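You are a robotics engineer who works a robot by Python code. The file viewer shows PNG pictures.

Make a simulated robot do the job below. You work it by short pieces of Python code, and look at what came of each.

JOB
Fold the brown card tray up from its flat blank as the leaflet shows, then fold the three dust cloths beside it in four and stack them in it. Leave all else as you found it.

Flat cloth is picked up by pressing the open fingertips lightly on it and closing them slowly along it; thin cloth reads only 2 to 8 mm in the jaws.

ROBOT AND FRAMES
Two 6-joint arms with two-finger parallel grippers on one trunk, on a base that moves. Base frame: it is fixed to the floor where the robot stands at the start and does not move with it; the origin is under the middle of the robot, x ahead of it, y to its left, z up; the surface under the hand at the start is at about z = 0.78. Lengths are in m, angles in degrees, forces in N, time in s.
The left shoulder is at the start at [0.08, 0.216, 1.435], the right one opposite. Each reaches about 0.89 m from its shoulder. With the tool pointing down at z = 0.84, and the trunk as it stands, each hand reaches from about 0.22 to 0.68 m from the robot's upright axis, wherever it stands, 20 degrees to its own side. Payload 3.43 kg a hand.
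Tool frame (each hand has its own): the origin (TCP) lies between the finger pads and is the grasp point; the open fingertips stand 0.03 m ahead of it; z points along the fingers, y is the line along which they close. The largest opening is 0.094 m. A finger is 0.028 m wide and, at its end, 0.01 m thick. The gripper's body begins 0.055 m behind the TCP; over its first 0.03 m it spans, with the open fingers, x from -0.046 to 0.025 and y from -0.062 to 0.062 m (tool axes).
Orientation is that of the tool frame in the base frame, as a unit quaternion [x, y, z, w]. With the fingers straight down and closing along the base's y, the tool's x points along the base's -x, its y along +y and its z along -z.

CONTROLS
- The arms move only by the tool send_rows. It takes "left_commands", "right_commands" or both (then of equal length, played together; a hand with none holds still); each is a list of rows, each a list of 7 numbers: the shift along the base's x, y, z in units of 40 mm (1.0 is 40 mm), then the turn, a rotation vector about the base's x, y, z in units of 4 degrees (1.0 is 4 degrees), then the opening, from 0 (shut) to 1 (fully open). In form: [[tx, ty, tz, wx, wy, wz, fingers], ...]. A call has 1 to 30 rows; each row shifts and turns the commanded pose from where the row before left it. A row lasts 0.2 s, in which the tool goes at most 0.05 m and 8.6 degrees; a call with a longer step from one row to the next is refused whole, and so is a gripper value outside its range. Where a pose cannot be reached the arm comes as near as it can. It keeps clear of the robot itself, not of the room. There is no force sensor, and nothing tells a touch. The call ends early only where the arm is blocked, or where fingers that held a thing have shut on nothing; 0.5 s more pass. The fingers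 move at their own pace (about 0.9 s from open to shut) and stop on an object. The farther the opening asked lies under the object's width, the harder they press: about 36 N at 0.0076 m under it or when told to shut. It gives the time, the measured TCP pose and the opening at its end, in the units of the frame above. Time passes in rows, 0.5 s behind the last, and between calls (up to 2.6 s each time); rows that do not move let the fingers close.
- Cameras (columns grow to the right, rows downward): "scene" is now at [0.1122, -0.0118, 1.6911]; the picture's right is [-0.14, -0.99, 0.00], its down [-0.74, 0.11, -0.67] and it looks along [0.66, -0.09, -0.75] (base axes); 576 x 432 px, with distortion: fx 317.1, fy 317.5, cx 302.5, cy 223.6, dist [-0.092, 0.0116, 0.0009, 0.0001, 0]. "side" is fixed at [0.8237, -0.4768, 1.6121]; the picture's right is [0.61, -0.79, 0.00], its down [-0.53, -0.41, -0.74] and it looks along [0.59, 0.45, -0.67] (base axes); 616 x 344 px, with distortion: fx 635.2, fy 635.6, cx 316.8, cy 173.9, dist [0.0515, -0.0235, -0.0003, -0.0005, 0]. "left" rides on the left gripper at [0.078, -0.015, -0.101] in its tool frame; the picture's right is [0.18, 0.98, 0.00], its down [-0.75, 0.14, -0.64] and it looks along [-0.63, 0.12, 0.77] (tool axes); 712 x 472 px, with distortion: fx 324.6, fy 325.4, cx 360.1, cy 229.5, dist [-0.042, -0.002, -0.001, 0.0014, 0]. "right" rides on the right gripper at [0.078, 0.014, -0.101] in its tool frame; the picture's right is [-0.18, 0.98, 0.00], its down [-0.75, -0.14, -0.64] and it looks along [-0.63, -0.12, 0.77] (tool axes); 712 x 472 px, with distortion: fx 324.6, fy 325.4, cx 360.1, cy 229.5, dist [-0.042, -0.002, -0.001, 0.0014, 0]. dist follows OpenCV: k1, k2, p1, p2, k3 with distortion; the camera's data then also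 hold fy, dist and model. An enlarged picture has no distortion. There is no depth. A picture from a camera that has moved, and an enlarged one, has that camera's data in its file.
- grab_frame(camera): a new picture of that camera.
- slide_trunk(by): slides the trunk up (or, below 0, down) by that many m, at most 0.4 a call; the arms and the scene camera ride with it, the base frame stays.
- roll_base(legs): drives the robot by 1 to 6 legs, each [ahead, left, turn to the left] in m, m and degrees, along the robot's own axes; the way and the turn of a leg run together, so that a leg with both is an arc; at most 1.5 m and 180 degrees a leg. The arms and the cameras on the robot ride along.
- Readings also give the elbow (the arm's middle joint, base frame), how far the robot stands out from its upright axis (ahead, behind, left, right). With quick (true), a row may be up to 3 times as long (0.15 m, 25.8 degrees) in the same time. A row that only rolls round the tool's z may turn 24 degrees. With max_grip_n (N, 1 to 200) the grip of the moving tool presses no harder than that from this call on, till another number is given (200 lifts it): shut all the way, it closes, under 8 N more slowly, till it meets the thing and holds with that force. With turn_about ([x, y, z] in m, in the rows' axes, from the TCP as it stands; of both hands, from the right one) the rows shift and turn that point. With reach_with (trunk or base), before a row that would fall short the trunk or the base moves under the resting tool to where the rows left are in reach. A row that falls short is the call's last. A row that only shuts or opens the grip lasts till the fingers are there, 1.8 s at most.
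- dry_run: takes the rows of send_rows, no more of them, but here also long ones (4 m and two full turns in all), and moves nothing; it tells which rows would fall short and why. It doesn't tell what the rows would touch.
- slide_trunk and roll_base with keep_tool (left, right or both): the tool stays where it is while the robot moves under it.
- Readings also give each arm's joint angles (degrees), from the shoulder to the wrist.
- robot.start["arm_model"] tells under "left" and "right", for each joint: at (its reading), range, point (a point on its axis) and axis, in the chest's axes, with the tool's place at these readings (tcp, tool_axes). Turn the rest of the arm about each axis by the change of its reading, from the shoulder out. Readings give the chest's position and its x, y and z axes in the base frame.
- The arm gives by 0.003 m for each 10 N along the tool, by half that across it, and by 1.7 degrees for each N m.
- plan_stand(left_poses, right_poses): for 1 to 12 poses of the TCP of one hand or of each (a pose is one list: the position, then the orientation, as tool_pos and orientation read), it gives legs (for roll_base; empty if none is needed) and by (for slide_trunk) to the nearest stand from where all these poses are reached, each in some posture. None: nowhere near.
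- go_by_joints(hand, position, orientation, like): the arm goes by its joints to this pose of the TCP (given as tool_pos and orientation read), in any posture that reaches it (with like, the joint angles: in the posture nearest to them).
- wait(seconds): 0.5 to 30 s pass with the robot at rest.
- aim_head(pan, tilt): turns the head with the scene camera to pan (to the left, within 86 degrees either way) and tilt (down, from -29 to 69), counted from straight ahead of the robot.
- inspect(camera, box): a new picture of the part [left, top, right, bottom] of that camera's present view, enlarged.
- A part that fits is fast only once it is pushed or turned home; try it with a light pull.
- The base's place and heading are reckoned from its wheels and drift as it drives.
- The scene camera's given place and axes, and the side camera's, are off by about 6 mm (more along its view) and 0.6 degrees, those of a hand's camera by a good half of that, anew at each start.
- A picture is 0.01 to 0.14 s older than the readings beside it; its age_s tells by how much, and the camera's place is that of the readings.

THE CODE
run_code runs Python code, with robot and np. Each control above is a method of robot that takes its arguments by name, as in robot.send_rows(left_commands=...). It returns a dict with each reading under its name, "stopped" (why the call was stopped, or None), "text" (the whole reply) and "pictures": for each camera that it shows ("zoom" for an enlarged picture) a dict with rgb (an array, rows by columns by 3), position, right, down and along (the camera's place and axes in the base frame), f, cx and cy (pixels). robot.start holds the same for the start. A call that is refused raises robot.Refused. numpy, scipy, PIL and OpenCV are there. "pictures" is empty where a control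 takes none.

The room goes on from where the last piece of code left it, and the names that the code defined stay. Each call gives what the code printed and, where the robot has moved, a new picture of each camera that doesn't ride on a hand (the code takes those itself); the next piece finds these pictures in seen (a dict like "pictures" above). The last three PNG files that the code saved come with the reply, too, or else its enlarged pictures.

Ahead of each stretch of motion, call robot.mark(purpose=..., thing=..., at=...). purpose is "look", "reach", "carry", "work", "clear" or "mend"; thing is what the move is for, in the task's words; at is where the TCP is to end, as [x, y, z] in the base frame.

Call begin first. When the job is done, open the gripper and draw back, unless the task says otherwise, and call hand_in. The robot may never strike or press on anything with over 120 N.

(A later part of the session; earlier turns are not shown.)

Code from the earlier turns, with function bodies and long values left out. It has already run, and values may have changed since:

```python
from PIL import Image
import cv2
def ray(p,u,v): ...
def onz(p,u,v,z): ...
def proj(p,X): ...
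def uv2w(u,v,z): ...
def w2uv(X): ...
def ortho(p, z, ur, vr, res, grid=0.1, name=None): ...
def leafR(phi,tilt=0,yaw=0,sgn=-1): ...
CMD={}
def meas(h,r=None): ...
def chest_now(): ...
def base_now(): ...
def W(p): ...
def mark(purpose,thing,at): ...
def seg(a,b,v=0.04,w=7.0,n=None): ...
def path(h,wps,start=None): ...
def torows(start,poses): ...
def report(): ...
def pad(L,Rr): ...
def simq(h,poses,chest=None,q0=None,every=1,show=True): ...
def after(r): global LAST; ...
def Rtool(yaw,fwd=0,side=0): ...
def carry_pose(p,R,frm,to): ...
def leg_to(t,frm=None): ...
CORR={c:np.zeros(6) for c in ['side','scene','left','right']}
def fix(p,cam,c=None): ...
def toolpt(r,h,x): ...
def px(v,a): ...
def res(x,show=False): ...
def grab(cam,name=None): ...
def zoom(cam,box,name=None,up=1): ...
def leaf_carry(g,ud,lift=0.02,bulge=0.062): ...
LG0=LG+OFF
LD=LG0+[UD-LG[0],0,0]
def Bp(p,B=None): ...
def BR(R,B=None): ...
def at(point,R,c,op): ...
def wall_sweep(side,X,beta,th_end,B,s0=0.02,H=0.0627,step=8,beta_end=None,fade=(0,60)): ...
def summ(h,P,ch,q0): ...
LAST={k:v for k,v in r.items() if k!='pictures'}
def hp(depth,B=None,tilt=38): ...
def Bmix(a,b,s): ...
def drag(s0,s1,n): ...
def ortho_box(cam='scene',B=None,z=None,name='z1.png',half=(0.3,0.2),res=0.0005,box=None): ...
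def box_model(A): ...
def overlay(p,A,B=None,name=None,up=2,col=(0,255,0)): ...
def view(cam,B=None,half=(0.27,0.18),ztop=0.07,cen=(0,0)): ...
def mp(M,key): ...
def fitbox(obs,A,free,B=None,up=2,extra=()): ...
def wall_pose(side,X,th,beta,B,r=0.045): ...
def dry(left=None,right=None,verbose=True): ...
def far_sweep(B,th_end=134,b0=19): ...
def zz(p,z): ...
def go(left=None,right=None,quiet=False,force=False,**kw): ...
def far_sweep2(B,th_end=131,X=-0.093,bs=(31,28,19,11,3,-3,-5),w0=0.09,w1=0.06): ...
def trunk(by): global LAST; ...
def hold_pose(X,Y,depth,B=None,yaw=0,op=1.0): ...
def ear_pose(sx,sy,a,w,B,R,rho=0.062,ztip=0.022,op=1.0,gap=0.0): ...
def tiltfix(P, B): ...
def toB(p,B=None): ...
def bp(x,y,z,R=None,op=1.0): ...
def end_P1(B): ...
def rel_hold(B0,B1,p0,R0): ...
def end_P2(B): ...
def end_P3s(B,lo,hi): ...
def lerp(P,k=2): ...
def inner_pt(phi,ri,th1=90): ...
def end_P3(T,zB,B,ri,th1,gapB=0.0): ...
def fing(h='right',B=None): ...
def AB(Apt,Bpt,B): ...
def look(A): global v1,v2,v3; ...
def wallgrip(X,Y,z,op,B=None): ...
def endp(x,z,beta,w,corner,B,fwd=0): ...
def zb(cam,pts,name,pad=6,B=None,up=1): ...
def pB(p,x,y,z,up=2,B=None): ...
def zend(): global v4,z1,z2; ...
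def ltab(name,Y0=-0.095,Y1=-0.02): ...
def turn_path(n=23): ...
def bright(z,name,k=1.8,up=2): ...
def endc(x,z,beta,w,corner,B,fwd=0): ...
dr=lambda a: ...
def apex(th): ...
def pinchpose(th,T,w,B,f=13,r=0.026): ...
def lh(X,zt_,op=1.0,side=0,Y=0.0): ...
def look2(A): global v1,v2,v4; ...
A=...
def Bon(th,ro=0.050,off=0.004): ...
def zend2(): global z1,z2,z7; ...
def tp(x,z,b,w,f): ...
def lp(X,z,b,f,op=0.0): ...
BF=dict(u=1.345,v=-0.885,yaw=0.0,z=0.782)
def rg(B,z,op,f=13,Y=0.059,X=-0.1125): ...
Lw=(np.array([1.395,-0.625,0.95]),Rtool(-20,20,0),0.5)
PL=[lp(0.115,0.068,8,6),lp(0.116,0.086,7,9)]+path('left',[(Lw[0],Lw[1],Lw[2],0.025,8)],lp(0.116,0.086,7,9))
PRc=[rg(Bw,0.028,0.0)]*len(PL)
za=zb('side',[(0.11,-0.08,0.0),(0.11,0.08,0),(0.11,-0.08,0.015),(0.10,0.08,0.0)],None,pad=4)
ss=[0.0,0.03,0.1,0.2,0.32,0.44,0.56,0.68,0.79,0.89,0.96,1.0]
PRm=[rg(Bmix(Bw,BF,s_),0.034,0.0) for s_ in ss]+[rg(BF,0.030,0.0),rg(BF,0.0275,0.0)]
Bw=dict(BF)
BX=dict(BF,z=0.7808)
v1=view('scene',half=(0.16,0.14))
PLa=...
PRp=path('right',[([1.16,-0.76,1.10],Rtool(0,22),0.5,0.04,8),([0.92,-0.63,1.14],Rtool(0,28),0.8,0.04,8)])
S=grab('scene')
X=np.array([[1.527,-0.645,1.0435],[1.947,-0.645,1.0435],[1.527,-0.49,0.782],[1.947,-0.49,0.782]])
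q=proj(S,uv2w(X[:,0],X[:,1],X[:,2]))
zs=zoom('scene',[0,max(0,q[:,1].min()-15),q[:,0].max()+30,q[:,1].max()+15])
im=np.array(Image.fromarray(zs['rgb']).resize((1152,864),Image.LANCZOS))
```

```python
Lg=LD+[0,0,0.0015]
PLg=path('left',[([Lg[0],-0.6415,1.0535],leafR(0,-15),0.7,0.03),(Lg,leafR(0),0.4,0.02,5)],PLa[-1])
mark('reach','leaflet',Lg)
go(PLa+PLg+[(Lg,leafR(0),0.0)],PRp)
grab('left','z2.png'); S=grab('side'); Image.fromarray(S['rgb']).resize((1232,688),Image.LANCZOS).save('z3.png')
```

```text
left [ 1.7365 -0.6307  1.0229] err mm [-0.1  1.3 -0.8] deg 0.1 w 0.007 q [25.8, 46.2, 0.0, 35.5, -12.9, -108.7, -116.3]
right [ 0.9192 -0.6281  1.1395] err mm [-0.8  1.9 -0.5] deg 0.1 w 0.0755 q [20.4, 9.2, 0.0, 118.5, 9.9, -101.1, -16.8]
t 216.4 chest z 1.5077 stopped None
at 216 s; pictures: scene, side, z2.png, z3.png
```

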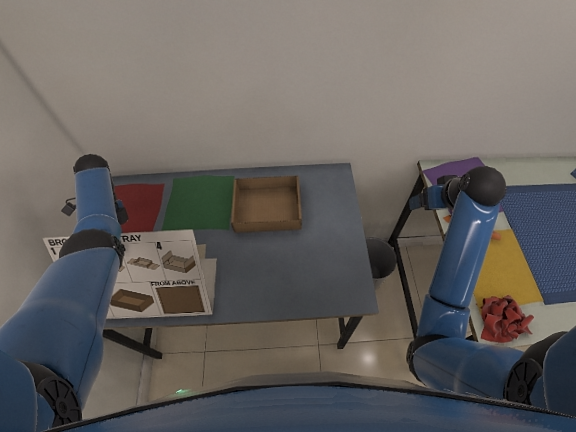

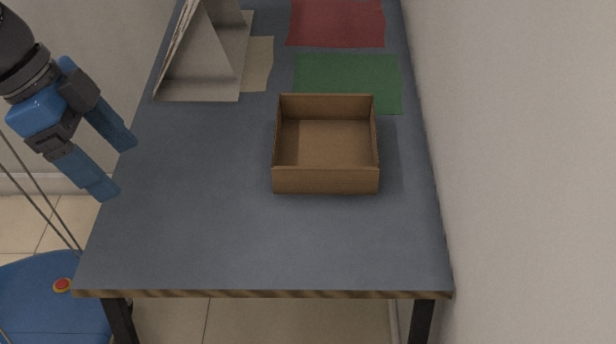

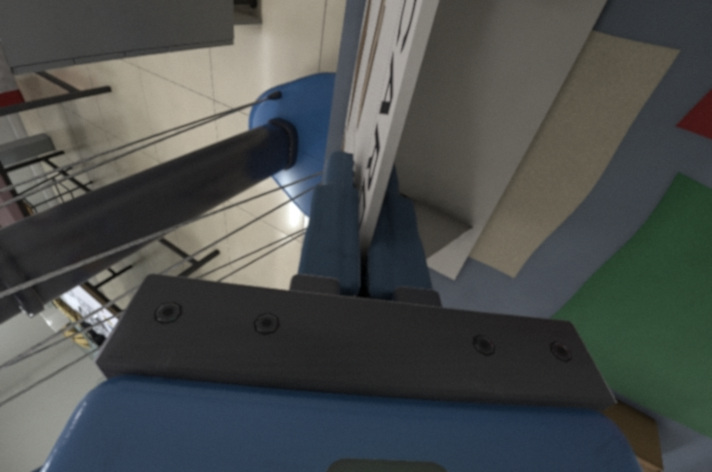

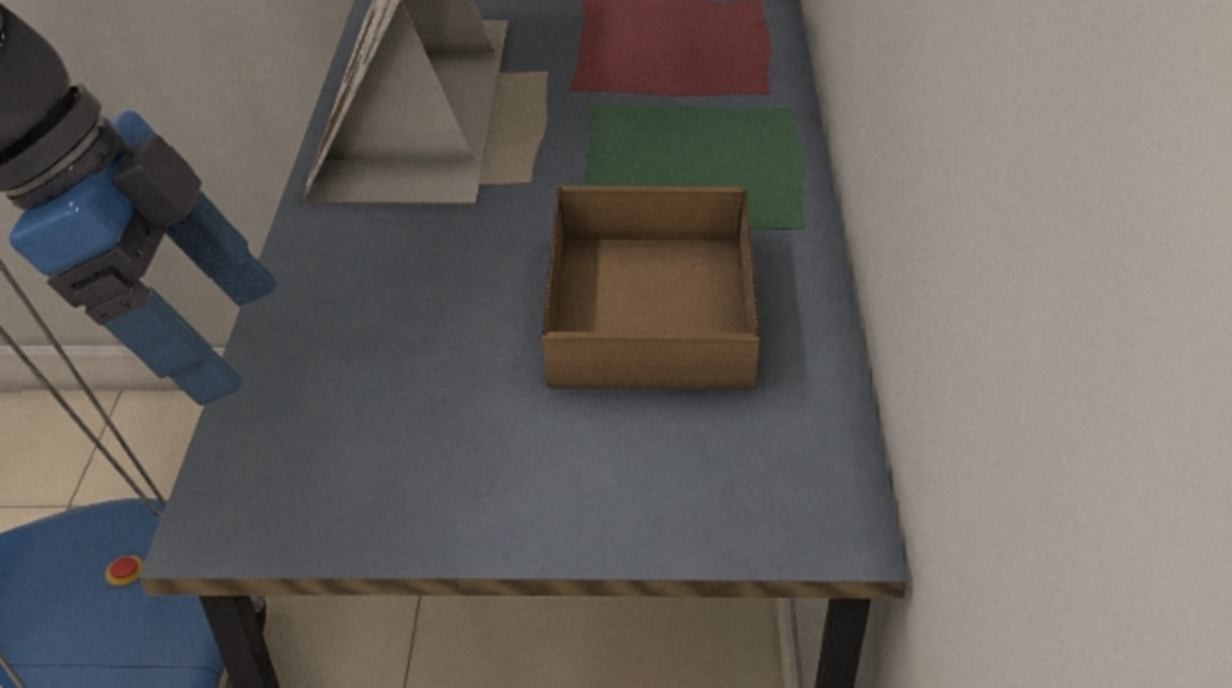

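```python
report(); print(CMD)
P=[(Lg+[0,-0.004,0.010],leafR(0),0.0),(Lg+[-0.006,-0.016,0.021],leafR(0),0.0)]+leaf_carry(Lg,LG0[0],0.021,0.058)+[(LG0+[0,-0.004,0.012],leafR(0),0.0),(LG0+[0,0,0.006],leafR(0),0.0),(LG0+[0,0,0.001],leafR(0),0.0)]
for p in P: print(p[0].round(4))
print(dry(P,None))
s=grab('scene','s.png'); d=grab('side','d.png')
import linecache
ks=sorted([k for k in linecache.cache if k.startswith('code')],key=lambda k:int(k[4:]) if k[4:].isdigit() else 0)
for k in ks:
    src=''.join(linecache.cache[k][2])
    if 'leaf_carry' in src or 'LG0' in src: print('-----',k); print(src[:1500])
```

```text
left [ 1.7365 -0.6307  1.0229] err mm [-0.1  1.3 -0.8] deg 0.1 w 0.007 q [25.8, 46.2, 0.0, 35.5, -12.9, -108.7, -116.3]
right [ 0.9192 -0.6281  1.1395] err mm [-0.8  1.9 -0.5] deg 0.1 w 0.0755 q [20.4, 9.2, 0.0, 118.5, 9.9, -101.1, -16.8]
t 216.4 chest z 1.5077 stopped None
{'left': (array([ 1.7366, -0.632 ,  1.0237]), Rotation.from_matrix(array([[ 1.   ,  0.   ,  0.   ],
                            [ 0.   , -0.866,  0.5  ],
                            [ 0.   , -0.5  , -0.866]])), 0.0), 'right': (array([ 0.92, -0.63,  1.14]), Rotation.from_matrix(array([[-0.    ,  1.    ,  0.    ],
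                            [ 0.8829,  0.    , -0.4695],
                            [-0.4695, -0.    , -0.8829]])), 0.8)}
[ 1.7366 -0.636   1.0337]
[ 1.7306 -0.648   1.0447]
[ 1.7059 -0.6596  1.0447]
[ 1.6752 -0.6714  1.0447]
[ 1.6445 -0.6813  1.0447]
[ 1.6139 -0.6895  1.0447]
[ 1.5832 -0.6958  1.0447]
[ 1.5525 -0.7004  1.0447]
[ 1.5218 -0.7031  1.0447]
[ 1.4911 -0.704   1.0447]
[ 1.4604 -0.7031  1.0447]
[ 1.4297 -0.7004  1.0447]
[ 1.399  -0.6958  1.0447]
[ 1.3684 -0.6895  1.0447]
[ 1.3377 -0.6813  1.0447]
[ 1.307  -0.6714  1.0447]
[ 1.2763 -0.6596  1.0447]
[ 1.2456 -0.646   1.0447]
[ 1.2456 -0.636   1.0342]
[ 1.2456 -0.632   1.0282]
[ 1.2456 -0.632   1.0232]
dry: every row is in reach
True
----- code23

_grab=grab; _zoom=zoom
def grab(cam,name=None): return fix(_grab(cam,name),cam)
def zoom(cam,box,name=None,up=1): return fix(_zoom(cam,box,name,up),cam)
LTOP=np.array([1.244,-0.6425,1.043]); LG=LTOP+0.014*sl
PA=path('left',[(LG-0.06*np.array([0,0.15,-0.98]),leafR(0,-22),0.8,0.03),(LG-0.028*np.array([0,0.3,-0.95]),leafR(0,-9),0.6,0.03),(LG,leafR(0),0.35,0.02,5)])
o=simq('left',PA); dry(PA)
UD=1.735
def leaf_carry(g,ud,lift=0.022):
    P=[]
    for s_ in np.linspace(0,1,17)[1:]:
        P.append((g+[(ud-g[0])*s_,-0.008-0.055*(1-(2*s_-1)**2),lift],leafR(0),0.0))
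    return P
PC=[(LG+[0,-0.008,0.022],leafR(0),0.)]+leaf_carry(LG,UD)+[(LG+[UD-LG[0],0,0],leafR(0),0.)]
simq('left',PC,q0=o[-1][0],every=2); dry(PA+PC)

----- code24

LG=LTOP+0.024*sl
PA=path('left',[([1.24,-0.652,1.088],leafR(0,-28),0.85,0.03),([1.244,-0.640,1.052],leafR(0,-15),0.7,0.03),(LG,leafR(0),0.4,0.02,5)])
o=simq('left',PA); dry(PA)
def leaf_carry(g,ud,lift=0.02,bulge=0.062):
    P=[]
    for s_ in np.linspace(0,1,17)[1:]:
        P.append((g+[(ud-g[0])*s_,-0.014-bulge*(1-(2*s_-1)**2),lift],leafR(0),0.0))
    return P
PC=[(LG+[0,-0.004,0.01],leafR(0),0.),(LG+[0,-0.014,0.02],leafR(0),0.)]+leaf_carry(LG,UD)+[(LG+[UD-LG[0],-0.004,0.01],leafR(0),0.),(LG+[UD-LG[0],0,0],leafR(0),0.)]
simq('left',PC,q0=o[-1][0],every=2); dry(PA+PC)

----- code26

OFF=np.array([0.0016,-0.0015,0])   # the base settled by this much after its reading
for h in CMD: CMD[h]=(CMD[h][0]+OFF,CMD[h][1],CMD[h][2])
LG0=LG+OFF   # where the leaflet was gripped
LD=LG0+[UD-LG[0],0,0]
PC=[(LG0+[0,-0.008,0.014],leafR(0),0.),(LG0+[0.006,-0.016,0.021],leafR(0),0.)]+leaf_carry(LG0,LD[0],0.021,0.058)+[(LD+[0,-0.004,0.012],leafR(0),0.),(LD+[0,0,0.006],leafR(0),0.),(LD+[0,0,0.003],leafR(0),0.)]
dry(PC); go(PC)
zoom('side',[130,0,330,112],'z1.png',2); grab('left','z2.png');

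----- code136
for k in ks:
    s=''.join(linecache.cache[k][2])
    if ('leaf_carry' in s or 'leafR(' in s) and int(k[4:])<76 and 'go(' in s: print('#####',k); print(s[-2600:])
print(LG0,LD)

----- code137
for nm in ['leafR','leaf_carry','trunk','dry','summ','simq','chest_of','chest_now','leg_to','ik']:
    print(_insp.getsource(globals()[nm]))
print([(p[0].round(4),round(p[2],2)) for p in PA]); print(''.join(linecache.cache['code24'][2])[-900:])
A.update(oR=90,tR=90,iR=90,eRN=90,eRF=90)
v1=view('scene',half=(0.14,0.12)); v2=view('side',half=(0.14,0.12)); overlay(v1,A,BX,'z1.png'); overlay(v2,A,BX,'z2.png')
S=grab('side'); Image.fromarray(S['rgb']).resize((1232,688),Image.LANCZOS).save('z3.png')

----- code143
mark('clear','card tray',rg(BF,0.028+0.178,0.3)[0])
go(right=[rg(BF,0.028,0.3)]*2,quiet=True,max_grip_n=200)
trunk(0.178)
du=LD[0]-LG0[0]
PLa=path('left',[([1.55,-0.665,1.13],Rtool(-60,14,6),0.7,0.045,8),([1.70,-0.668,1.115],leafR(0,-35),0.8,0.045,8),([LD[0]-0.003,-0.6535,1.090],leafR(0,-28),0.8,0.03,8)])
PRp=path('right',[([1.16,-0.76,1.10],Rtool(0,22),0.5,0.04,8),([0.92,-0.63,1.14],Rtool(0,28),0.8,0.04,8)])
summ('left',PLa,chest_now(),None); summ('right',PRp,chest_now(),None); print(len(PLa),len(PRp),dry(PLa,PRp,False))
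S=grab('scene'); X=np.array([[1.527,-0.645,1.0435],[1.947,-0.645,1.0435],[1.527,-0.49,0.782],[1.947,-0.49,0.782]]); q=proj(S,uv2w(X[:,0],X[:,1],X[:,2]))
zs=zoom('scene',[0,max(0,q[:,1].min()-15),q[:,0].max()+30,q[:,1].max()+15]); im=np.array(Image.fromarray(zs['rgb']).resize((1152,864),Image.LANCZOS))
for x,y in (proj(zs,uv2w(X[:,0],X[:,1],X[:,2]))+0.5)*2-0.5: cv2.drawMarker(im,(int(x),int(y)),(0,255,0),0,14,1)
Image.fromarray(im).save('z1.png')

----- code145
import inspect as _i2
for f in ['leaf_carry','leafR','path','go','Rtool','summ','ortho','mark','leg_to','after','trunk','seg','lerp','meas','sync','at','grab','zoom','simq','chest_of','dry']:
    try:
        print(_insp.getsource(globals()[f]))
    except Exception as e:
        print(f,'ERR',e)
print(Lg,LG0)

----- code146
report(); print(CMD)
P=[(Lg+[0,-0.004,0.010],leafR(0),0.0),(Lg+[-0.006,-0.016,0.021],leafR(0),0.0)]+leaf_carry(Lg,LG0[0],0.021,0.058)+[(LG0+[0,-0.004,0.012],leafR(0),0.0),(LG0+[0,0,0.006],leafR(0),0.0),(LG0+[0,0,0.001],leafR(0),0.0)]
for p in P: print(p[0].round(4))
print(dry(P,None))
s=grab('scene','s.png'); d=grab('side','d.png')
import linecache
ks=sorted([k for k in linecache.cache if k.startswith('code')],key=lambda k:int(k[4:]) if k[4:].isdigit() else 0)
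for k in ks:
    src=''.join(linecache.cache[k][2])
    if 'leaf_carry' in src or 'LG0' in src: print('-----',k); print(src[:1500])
at 216 s; pictures: scene, side, s.png, d.png
```

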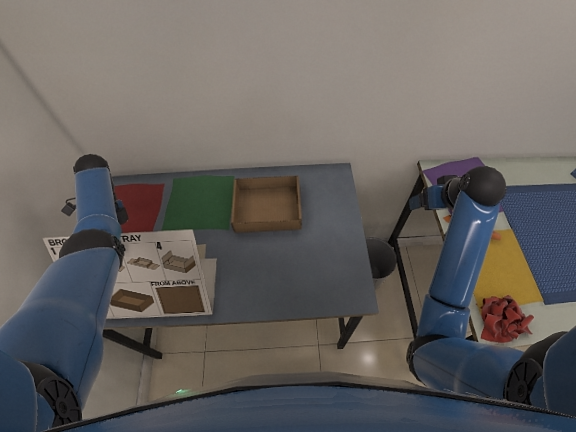

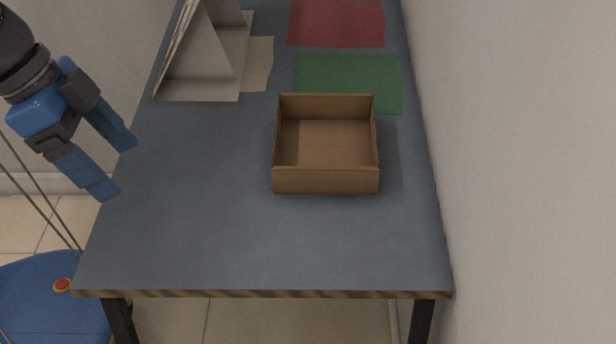

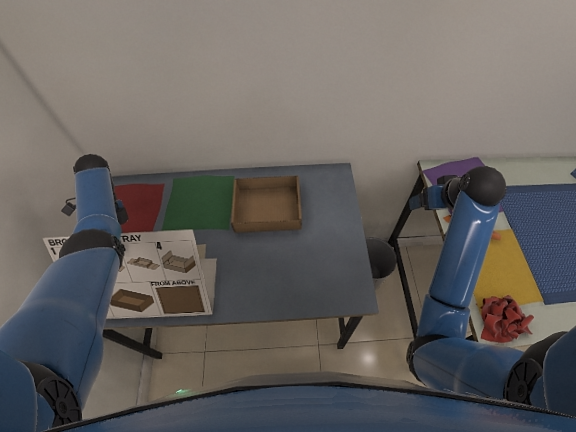

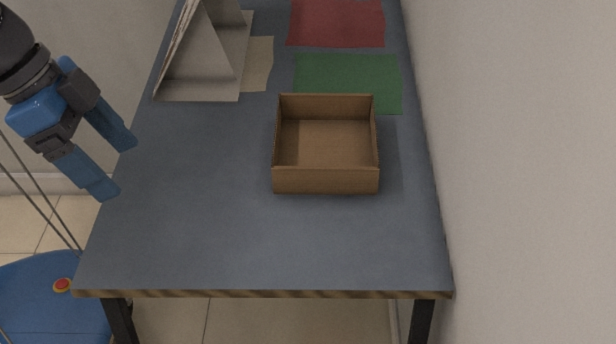

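```python
for b in (0.04,0.045,0.05,0.058):
    P=[(Lg+[0,-0.004,0.010],leafR(0),0.0),(Lg+[-0.006,-0.016,0.021],leafR(0),0.0)]+leaf_carry(Lg,LG0[0],0.021,b)+[(LG0+[0,-0.004,0.012],leafR(0),0.0),(LG0+[0,0,0.006],leafR(0),0.0),(LG0+[0,0,0.001],leafR(0),0.0)]
    print(b); summ('left',P,chest_now(),None); print(dry(P,None,False))
b=0.052
PB=[(Lg+[0,-0.004,0.010],leafR(0),0.0),(Lg+[-0.006,-0.016,0.021],leafR(0),0.0)]+leaf_carry(Lg,LG0[0],0.021,b)+[(LG0+[0,-0.004,0.012],leafR(0),0.0),(LG0+[0,0,0.006],leafR(0),0.0),(LG0+[0,0,0.001],leafR(0),0.0)]
if dry(PB,None,False):
    mark('carry','leaflet',LG0)
    go(PB[:3])
    zoom('side',[130,0,430,168],'z1.png',2);
```

```text
0.04
  j1 -23.0 26.0 j4 33.0 40.0 j5 -13.0 12.0 j6 -115.0 -110.0 j7 -116.0 -64.0 maxerr 5.4
dry: left hand would fall short: row 7, 9, 10, 11, 12, 13, 14, 15, 16, 17, 18 (row 7: joint 5 at its end (1 is at the shoulder); short by 0.021 m and 0.0 degrees; another posture of the arm reaches the last pose; with reach_with the robot looks for a place from which the rows are in reach)
False
0.045
  j1 -23.0 26.0 j4 33.0 40.0 j5 -13.0 12.0 j6 -115.0 -110.0 j7 -116.0 -64.0 maxerr 1.9
dry: left hand would fall short: row 10 (row 10: joint 5 at its end (1 is at the shoulder); short by 0.021 m and 0.0 degrees; another posture of the arm reaches the last pose; with reach_with the robot looks for a place from which the rows are in reach)
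False
0.05
  j1 -23.0 26.0 j4 33.0 40.0 j5 -13.0 12.0 j6 -114.0 -110.0 j7 -116.0 -64.0 maxerr 0.0
True
0.058
  j1 -23.0 26.0 j4 29.0 40.0 j5 -13.0 12.0 j6 -112.0 -110.0 j7 -116.0 -64.0 maxerr 0.0
True
left [ 1.7055 -0.6566  1.0447] err mm [-0.4  1.6 -0. ] deg 0.2 w 0.007 q [22.1, 48.5, 0.0, 35.0, -11.2, -111.2, -112.9]
right [ 0.9193 -0.6278  1.1397] err mm [-0.7  2.2 -0.3] deg 0.1 w 0.0755 q [20.4, 9.2, 0.0, 118.5, 9.9, -101.1, -16.8]
t 217.6 chest z 1.5077 stopped None
at 218 s; pictures: scene, side, z1.png
```

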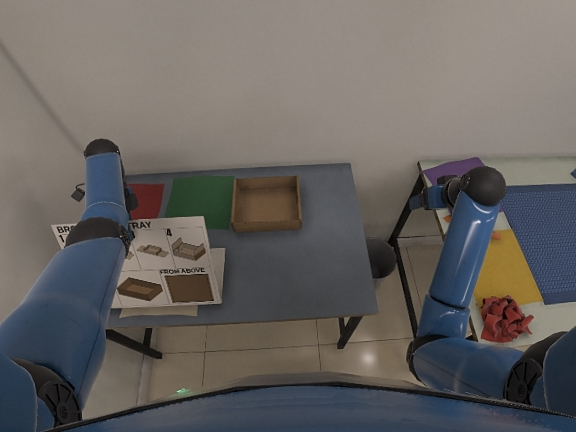

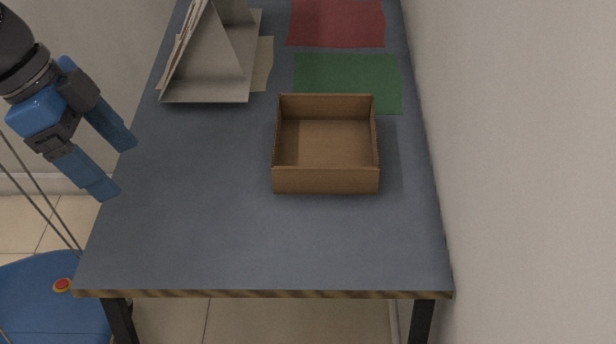

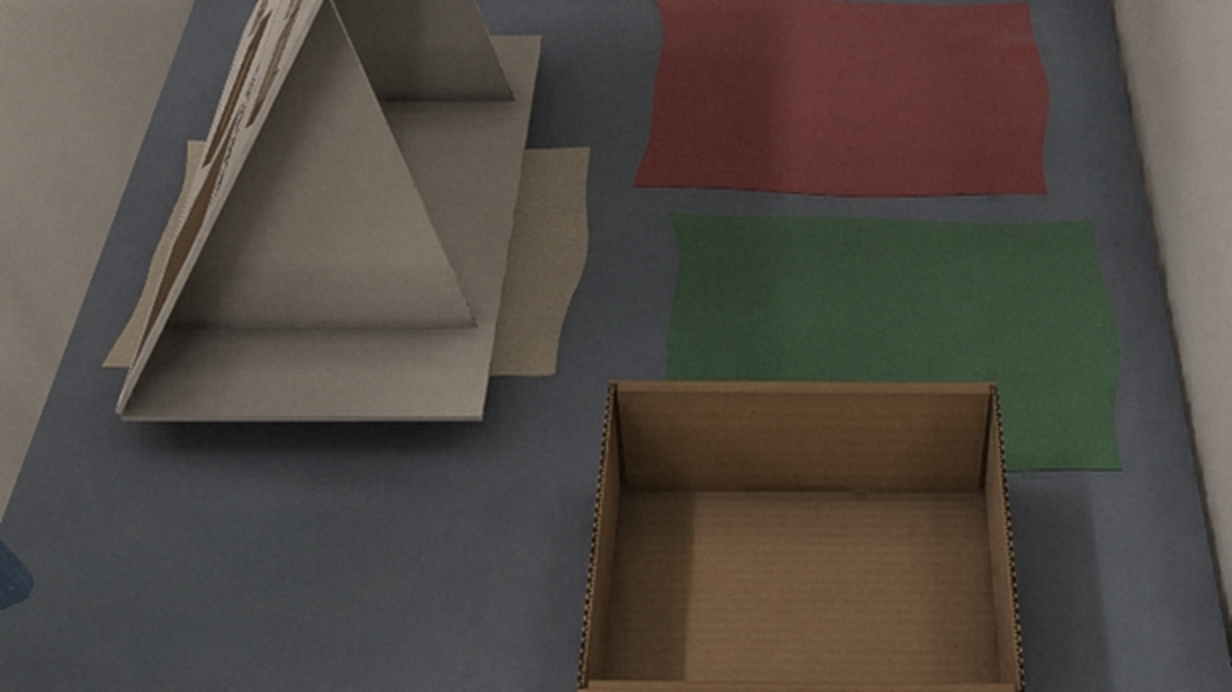

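```python
go(PB[3:])
zoom('side',[60,60,420,262],'z1.png',2);
```

```text
left [ 1.2444 -0.6308  1.0236] err mm [-1.2  1.2  0.4] deg 0.1 w 0.007 q [-23.1, 44.1, 0.0, 39.6, 12.5, -111.1, -64.4]
right [ 0.9184 -0.6282  1.1392] err mm [-1.6  1.8 -0.8] deg 0.1 w 0.0755 q [20.4, 9.2, 0.0, 118.5, 9.9, -101.1, -16.8]
t 221.7 chest z 1.5077 stopped None
at 222 s; pictures: scene, side, z1.png
```

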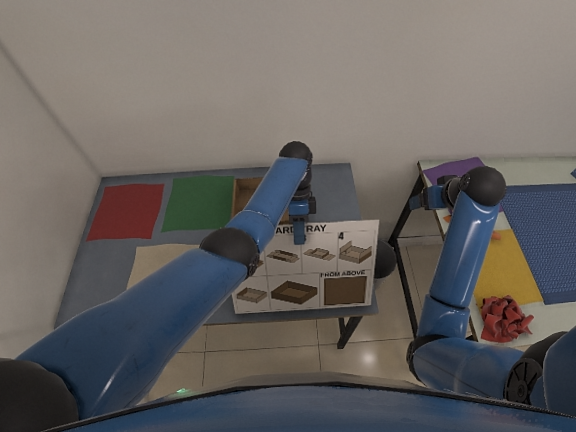

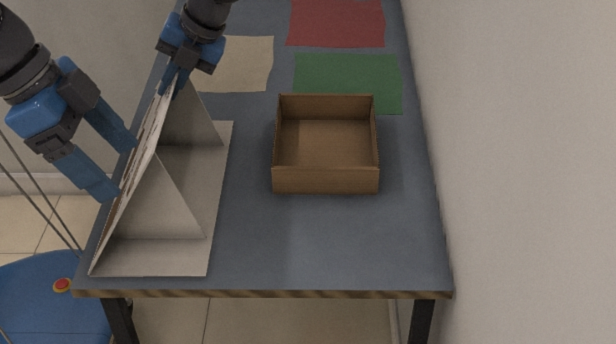

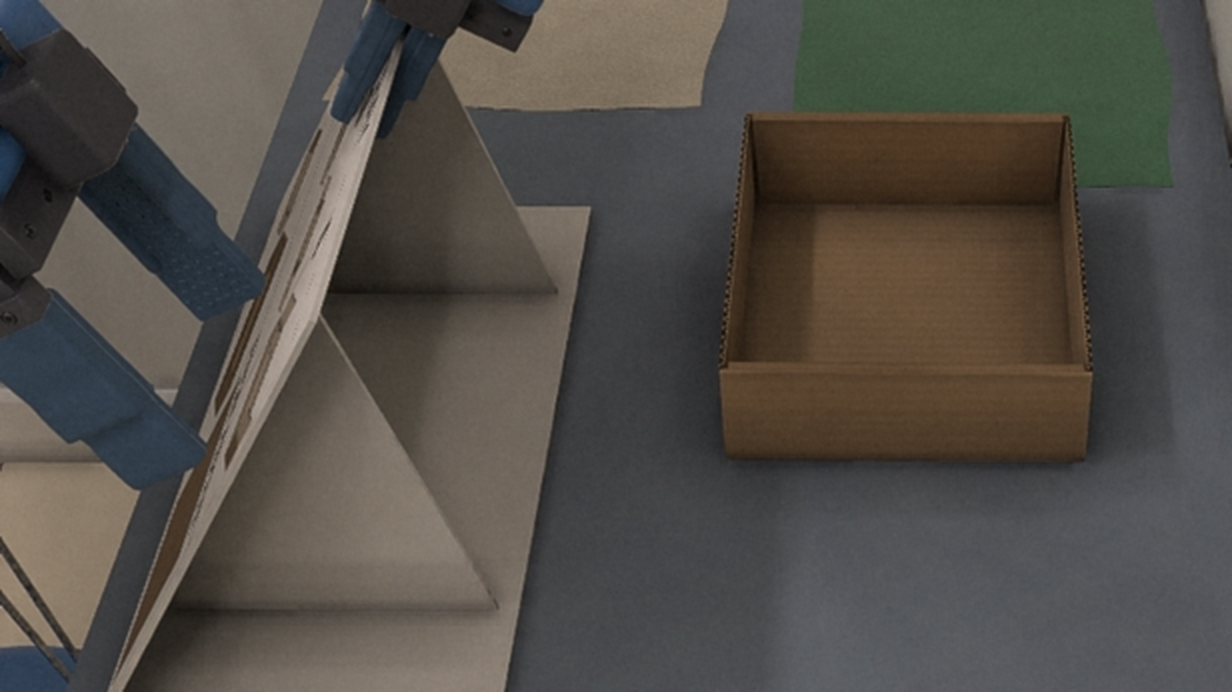

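```python
u=LG0[0]
PR=[(LG0+[0,0,0.0],leafR(0),0.0),(LG0,leafR(0),0.3),(LG0,leafR(0),0.45),(LG0,leafR(0),0.45)]
PR+=path('left',[([u,-0.641,1.053],leafR(0,-15),0.7,0.02,6),([u,-0.655,1.092],leafR(0,-28),0.75,0.03,7),([u+0.03,-0.63,1.12],Rtool(-90,12),0.6,0.04,7)],start=PR[-1])
summ('left',PR,chest_now(),None); print(dry(PR,None,False))
mark('clear','leaflet',PR[-1][0])
go(PR)
am=robot.start['arm_model']
for h in ('left','right'):
    print(h)
    for k,v in am[h].items(): print('  ',k,v)
print(LAST['text'])
```

```text
j1 -27.0 -23.0 j4 39.0 103.0 j5 -6.0 12.0 j6 -114.0 -111.0 j7 -65.0 -63.0 maxerr 0.0
True
left [ 1.2746 -0.6283  1.1207] err mm [-1.   1.7  0.7] deg 0.1 w 0.0581 q [-27.2, 19.8, 0.0, 103.2, -6.0, -112.4, -64.7]
right [ 0.9187 -0.6283  1.1393] err mm [-1.3  1.7 -0.7] deg 0.1 w 0.0755 q [20.4, 9.2, 0.0, 118.5, 9.9, -101.1, -16.8]
t 225.3 chest z 1.5077 stopped None
left
   at [0.89, 16.39, 0.0, 93.45, 0.01, -109.87, -0.87]
   range [[-107.0, 107.0], [-66.0, 124.0], [0.0, 0.0], [2.0, 147.0], [-164.0, 164.0], [-115.0, 115.0], [-172.0, 172.0]]
   point [[0.0796, 0.2156, 0.1021], [0.0796, 0.2156, 0.0002], [0.1103, 0.2161, -0.1041], [0.2175, 0.2178, -0.337], [0.3256, 0.2194, -0.3373], [0.5287, 0.2226, -0.2639], [0.5287, 0.2226, -0.3339]]
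   axis [[-0.0003, 0.0, 1.0], [0.0155, -0.9999, 0.0], [0.0, 0.0, 0.0], [0.0155, -0.9999, 0.0], [-0.9404, -0.0146, -0.3397], [0.0155, -0.9999, 0.0001], [0.0001, 0.0001, 1.0]]
   slides [False, False, False, False, False, False, False]
   tcp [0.5287, 0.2226, -0.4689]
   tool_axes [[-1.0, -0.0004, 0.0001], [-0.0004, 1.0, -0.0001], [-0.0001, -0.0001, -1.0]]
right
   at [-1.2, 30.1, 0.0, 80.37, 0.03, -110.53, 1.28]
   range [[-107.0, 107.0], [-66.0, 124.0], [0.0, 0.0], [2.0, 147.0], [-164.0, 164.0], [-115.0, 115.0], [-172.0, 172.0]]
   point [[0.0796, -0.2156, 0.1021], [0.0796, -0.2156, 0.0002], [0.1341, -0.2145, -0.0938], [0.2934, -0.2112, -0.2947], [0.4015, -0.2089, -0.2938], [0.6038, -0.2047, -0.2183], [0.6037, -0.2046, -0.2883]]
   axis [[0.0003, 0.0, -1.0], [0.0209, -0.9998, 0.0], [0.0, 0.0, 0.0], [0.0209, -0.9998, 0.0], [0.9366, 0.0196, 0.35], [0.0211, -0.9998, -0.0006], [-0.0008, 0.0005, -1.0]]
   slides [False, False, False, False, False, False, False]
   tcp [0.6036, -0.2046, -0.4233]
   tool_axes [[-1.0, 0.0012, 0.0008], [0.0012, 1.0, 0.0005], [-0.0008, 0.0005, -1.0]]
t: 225.3
left_tool_pos: [1.3961, 0.2653, 1.1207]
left_orientation: [0.943, 0.316, 0.033, 0.098]
left_grip_width: 0.0581
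left_joint angles: [-27.2, 19.8, 0.0, 103.2, -6.0, -112.4, -64.7]
left_elbow: [1.325, 0.583, 1.18]
right_tool_pos: [1.1118, 0.0511, 1.1393]
right_orientation: [0.434, 0.868, -0.108, 0.216]
right_grip_width: 0.0755
right_joint angles: [20.4, 9.2, 0.0, 118.5, 9.9, -101.1, -16.8]
right_elbow: [0.979, 0.392, 1.156]
left joints allow a turn about the tool's z of: [100.0, -230.0]
trunk travel left (down, up): [-0.84, 0.0]
robot x, y, heading: [1.0811, 0.6726, -53.6]
stands out: [0.56, 0.4, 0.33, 0.4]
chest position: [1.0795, 0.6742, 1.5077]
chest axes: [[0.5925, -0.8056, -0.0007], [0.8056, 0.5925, 0.0002], [0.0002, -0.0007, 1.0]]
head pan, tilt: [-3.0, 57.9]
at 225 s; pictures: scene, side
```

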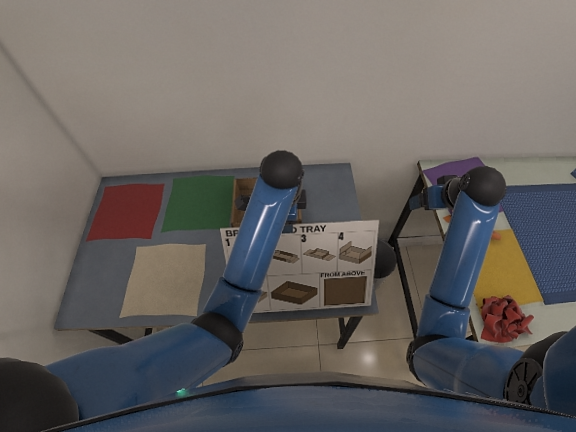

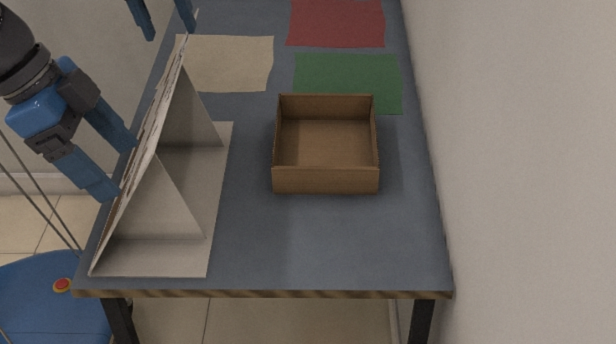

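```python
zs=zoom('scene',[50,160,290,340])
ortho(zs,0.781,(1.40,2.12),(-1.14,-0.42),0.0007,0.05,'z1.png')
zd=zoom('side',[140,0,440,168])
ortho(zd,0.781,(1.40,2.12),(-1.14,-0.42),0.0007,0.05,'z2.png')
zoom('scene',[40,290,230,432],'z3.png',2);
print(zs['rgb'].shape, zd['rgb'].shape)
print(CORR)
```

```text
(435, 576, 3) (346, 616, 3)
{'side': array([ 0.0046,  0.0041,  0.0019,  0.0019,  0.0034, -0.0015]), 'scene': array([-0.0026,  0.0022, -0.0001,  0.0069, -0.0006,  0.0035]), 'left': array([ 0.0012, -0.0027,  0.0029,  0.0007, -0.0065, -0.0025]), 'right': array([ 0.004 ,  0.0009,  0.0025,  0.0011, -0.0023,  0.0031])}
at 225 s; pictures: z1.png, z2.png, z3.png
```

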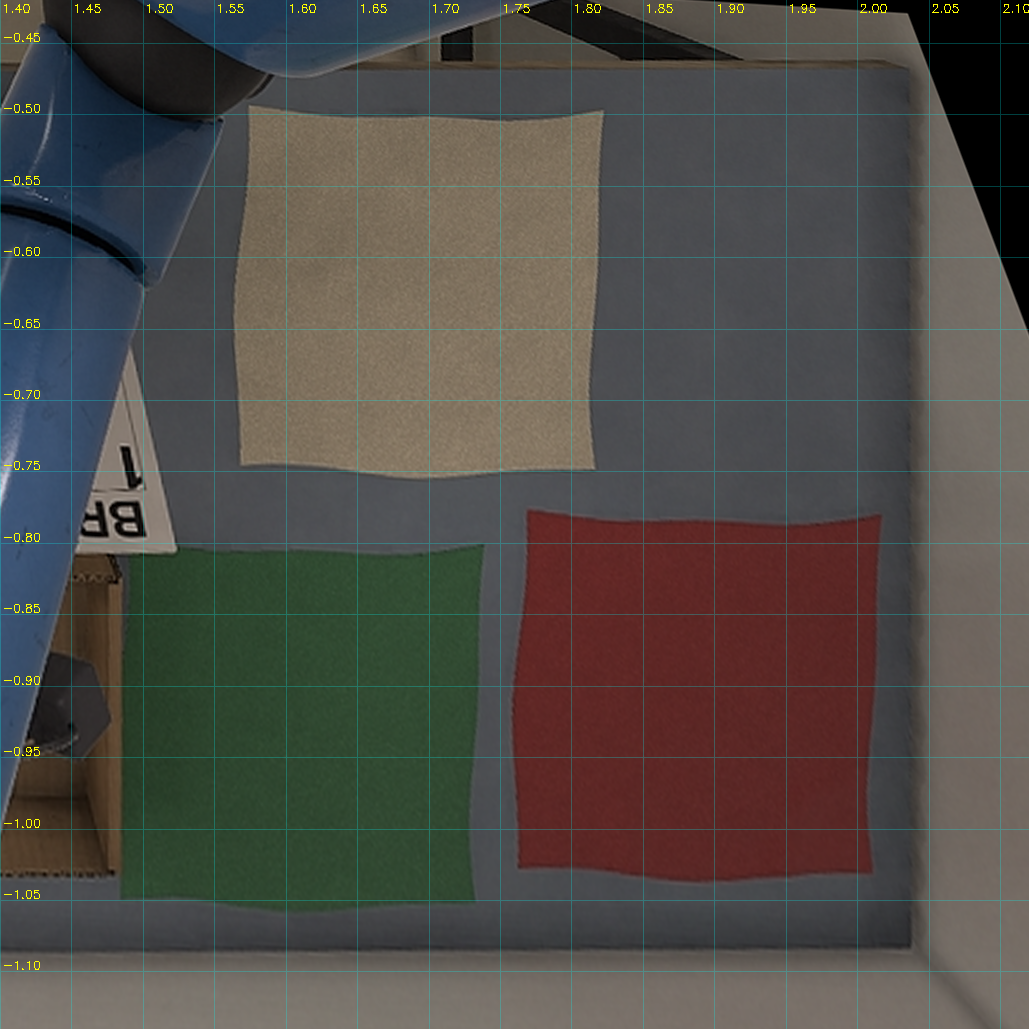

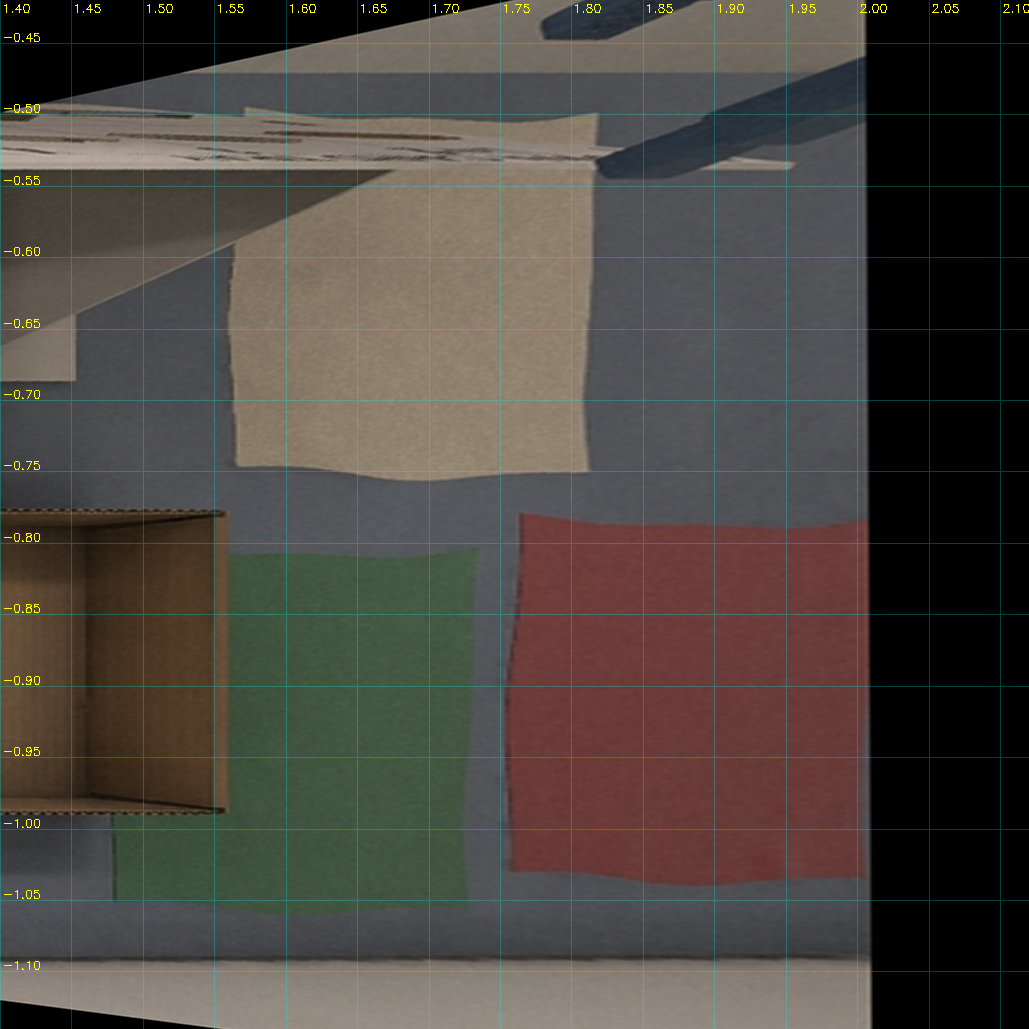

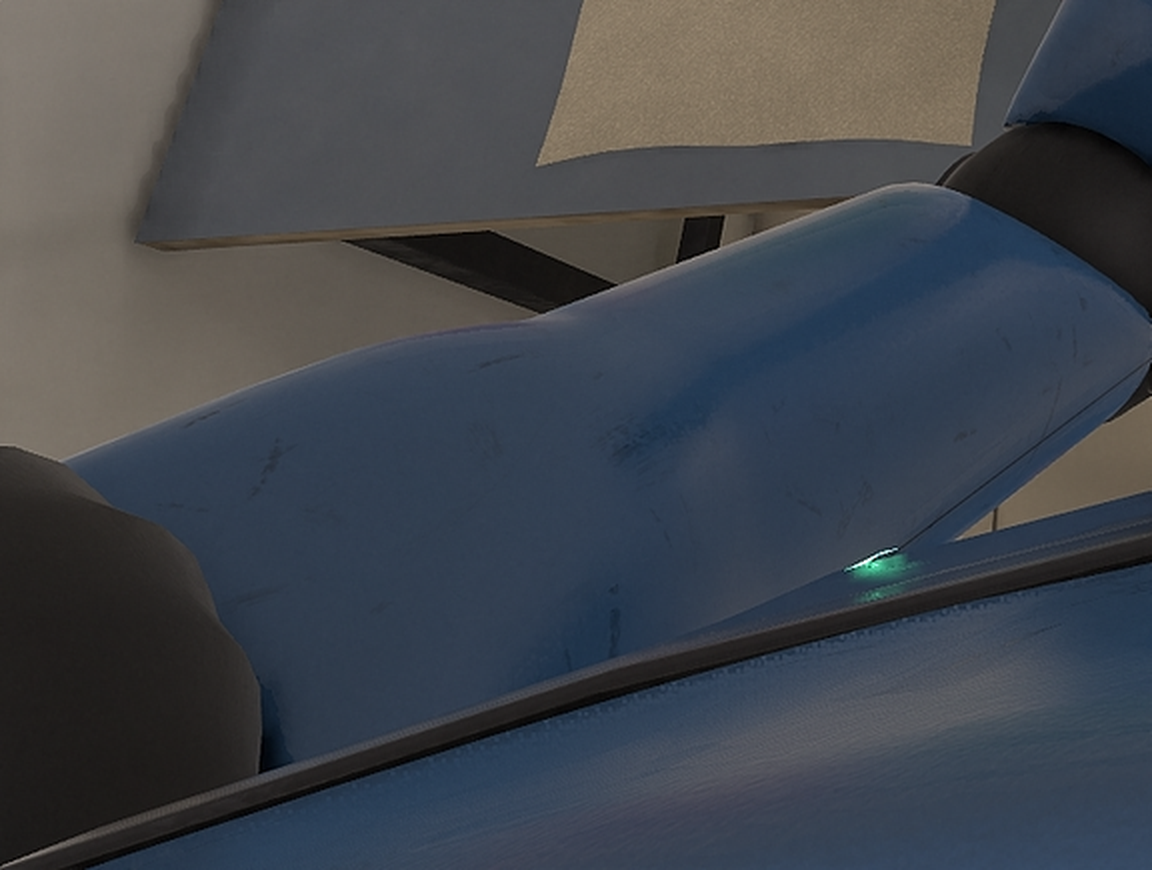

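```python
zoom('side',[0,100,220,344],'z1.png',2); grab('left','z2.png'); grab('right','z3.png');
print(robot.start.keys()); print(robot.start['text'][:3000])
```

```text
dict_keys(['stopped', 'text', 't', 'left_tool_pos', 'left_orientation', 'left_grip_width', 'left_joint angles', 'left_elbow', 'right_tool_pos', 'right_orientation', 'right_grip_width', 'right_joint angles', 'right_elbow', 'trunk travel left (down, up)', 'robot x, y, heading', 'stands out', 'chest position', 'chest axes', 'head pan, tilt', 'pictures', 'arm_model'])
t: 0.0
left_tool_pos: [0.5292, 0.2226, 0.9654]
left_orientation: [0.0, 1.0, 0.0, 0.0]
left_grip_width: 0.094
left_joint angles: [0.9, 16.4, 0.0, 93.5, 0.0, -109.9, -0.9]
left_elbow: [0.218, 0.218, 1.098]
right_tool_pos: [0.6041, -0.2046, 1.011]
right_orientation: [0.001, 1.0, 0.0, -0.001]
right_grip_width: 0.094
right_joint angles: [-1.2, 30.1, 0.0, 80.4, 0.0, -110.5, 1.3]
right_elbow: [0.294, -0.211, 1.14]
trunk travel left (down, up): [-0.766, 0.074]
robot x, y, heading: [-0.0021, -0.0023, -0.1]
stands out: [0.65, 0.33, 0.3, 0.3]
chest position: [0.0004, -0.0, 1.4348]
chest axes: [[1.0, 0.0, -0.0003], [0.0, 1.0, 0.0], [0.0003, 0.0, 1.0]]
head pan, tilt: [-8.2, 48.2]
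at 225 s; pictures: z1.png, z2.png, z3.png
```

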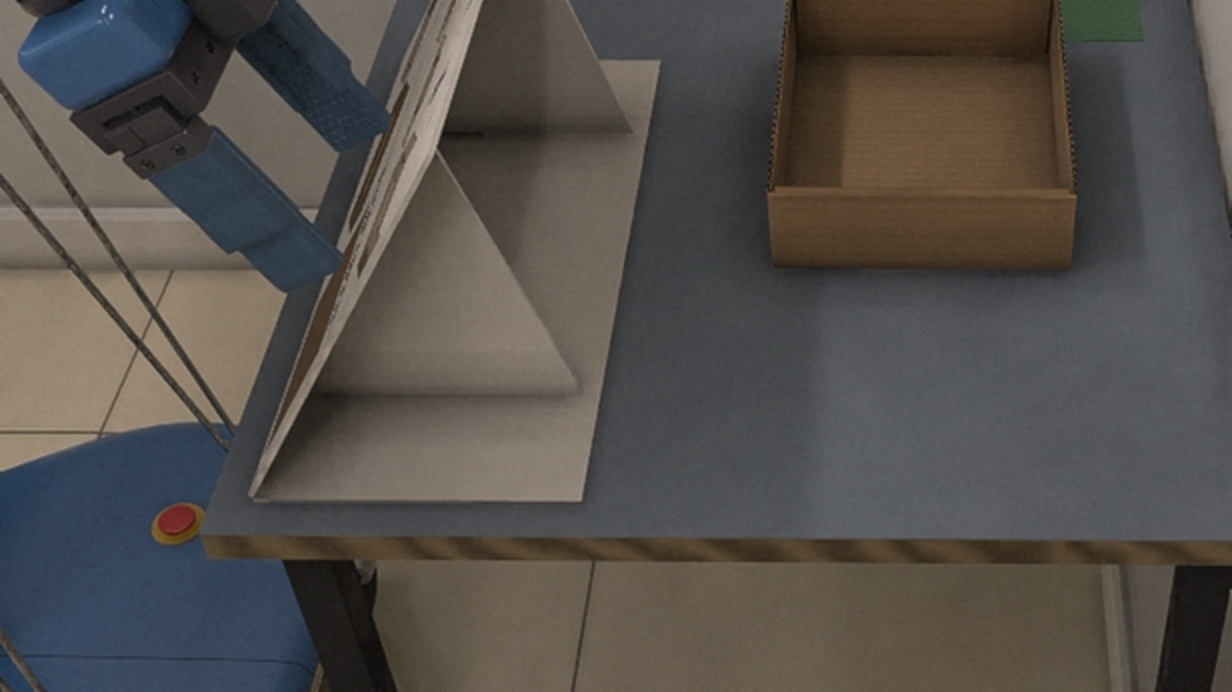

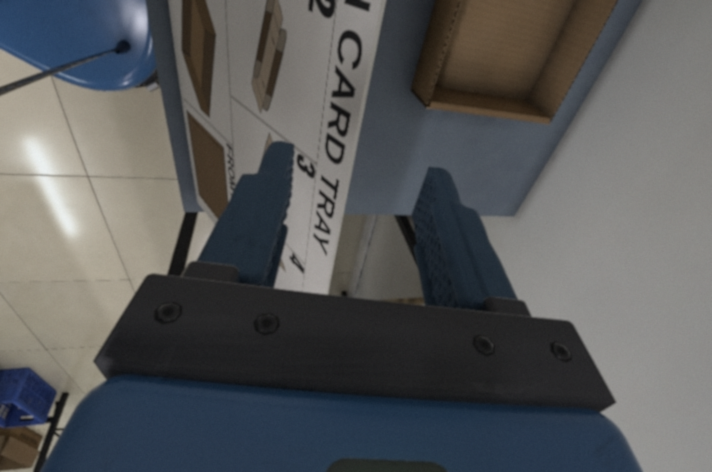

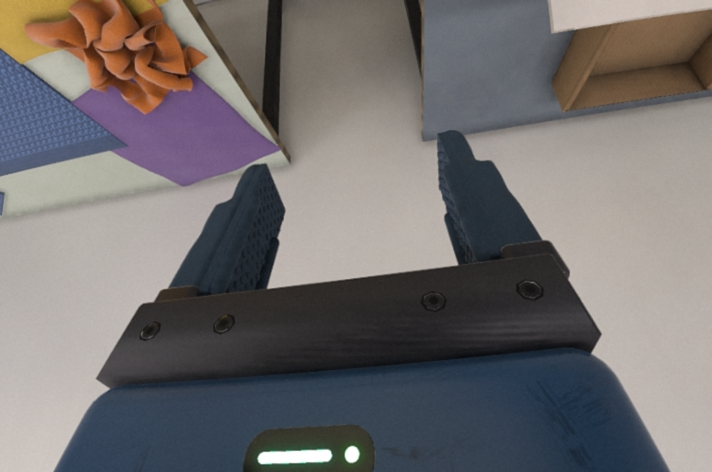

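```python
zsd=zoom('side',[0,100,220,344]); lf=grab('left')
def plane(p,a,b):
    o1,d1=ray(p,a); o2,d2=ray(p,b); n=np.cross(d1,d2); return o1,n/np.linalg.norm(n)
try:
    oL,nL=plane(lf,(122,47),(0,91))
    for a,b in (((0,40),(117.5,216)),((0,88.5),(114,224))):
        oS,nS=plane(zsd,a,b)
        for z in (0.2,0.3,0.5,0.75,0.78,1.0,1.3):
            xy=np.linalg.solve([nL[:2],nS[:2]],[nL@oL-nL[2]*z,nS@oS-nS[2]*z]); print(z,w2uv(np.r_[xy,z]).round(3))
        print()
except Exception as e: print('ERR',e)
print(base_now())
```

```text
ERR ray() missing 1 required positional argument: 'v'
[  1.2682  -0.1135 -90.6   ]
at 225 s; pictures: 788_zoom.png
```

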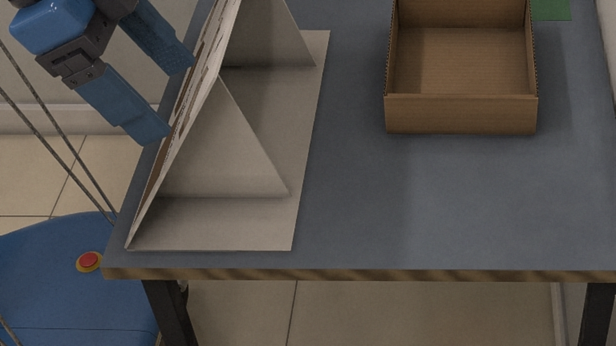

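```python
def plane(p,a,b):
    o1,d1=ray(p,*a); o2,d2=ray(p,*b); n=np.cross(d1,d2); return o1,n/np.linalg.norm(n)
oL,nL=plane(lf,(122,47),(0,91))
for a,b in (((0,40),(117.5,216)),((0,88.5),(114,224)),((0,316),(20,345))):
    oS,nS=plane(zsd,a,b)
    for z in (0.2,0.3,0.5,0.75,0.78,1.0,1.3):
        xy=np.linalg.solve([nL[:2],nS[:2]],[nL@oL-nL[2]*z,nS@oS-nS[2]*z]); print(z,w2uv(np.r_[xy,z]).round(3))
    print()
print('anchor', [w2uv(onz(lf,122,47,z)).round(3) for z in (0.15,0.2,0.25,0.3)])
print('base front', [w2uv(onz(lf,152,40,z)).round(3) for z in (0.1,0.15,0.2,0.25)])
print('skirting foot',w2uv(onz(zsd,20,134,0)).round(3),w2uv(onz(zsd,120,134,0)).round(3))
print('estop',[w2uv(onz(zsd,89,261,z)).round(3) for z in (0.15,0.2,0.25,0.3)])
```

```text
0.2 [ 1.197 -0.493  0.2  ]
0.3 [ 1.2   -0.472  0.3  ]
0.5 [ 1.204 -0.429  0.5  ]
0.75 [ 1.21  -0.376  0.75 ]
0.78 [ 1.211 -0.37   0.78 ]
1.0 [ 1.216 -0.323  1.   ]
1.3 [ 1.223 -0.259  1.3  ]

0.2 [ 1.208 -0.517  0.2  ]
0.3 [ 1.207 -0.488  0.3  ]
0.5 [ 1.204 -0.43   0.5  ]
0.75 [ 1.202 -0.356  0.75 ]
0.78 [ 1.202 -0.348  0.78 ]
1.0 [ 1.199 -0.283  1.   ]
1.3 [ 1.196 -0.195  1.3  ]

0.2 [ 1.103 -0.266  0.2  ]
0.3 [ 1.109 -0.253  0.3  ]
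0.5 [ 1.121 -0.228  0.5  ]
0.75 [ 1.135 -0.196  0.75 ]
0.78 [ 1.137 -0.192  0.78 ]
1.0 [ 1.15  -0.164  1.   ]
1.3 [ 1.167 -0.126  1.3  ]

anchor [array([ 1.075, -0.212,  0.15 ]), array([ 1.088, -0.23 ,  0.2  ]), array([ 1.101, -0.248,  0.25 ]), array([ 1.114, -0.266,  0.3  ])]
base front [array([ 1.089, -0.277,  0.1  ]), array([ 1.101, -0.291,  0.15 ]), array([ 1.113, -0.305,  0.2  ]), array([ 1.125, -0.32 ,  0.25 ])]
skirting foot [2.03  0.244 0.   ] [ 2.032 -0.012  0.   ]
estop [array([ 1.508, -0.135,  0.15 ]), array([ 1.469, -0.161,  0.2  ]), array([ 1.43 , -0.186,  0.25 ]), array([ 1.391, -0.212,  0.3  ])]
at 225 s; pictures: none, as the robot has not moved
```

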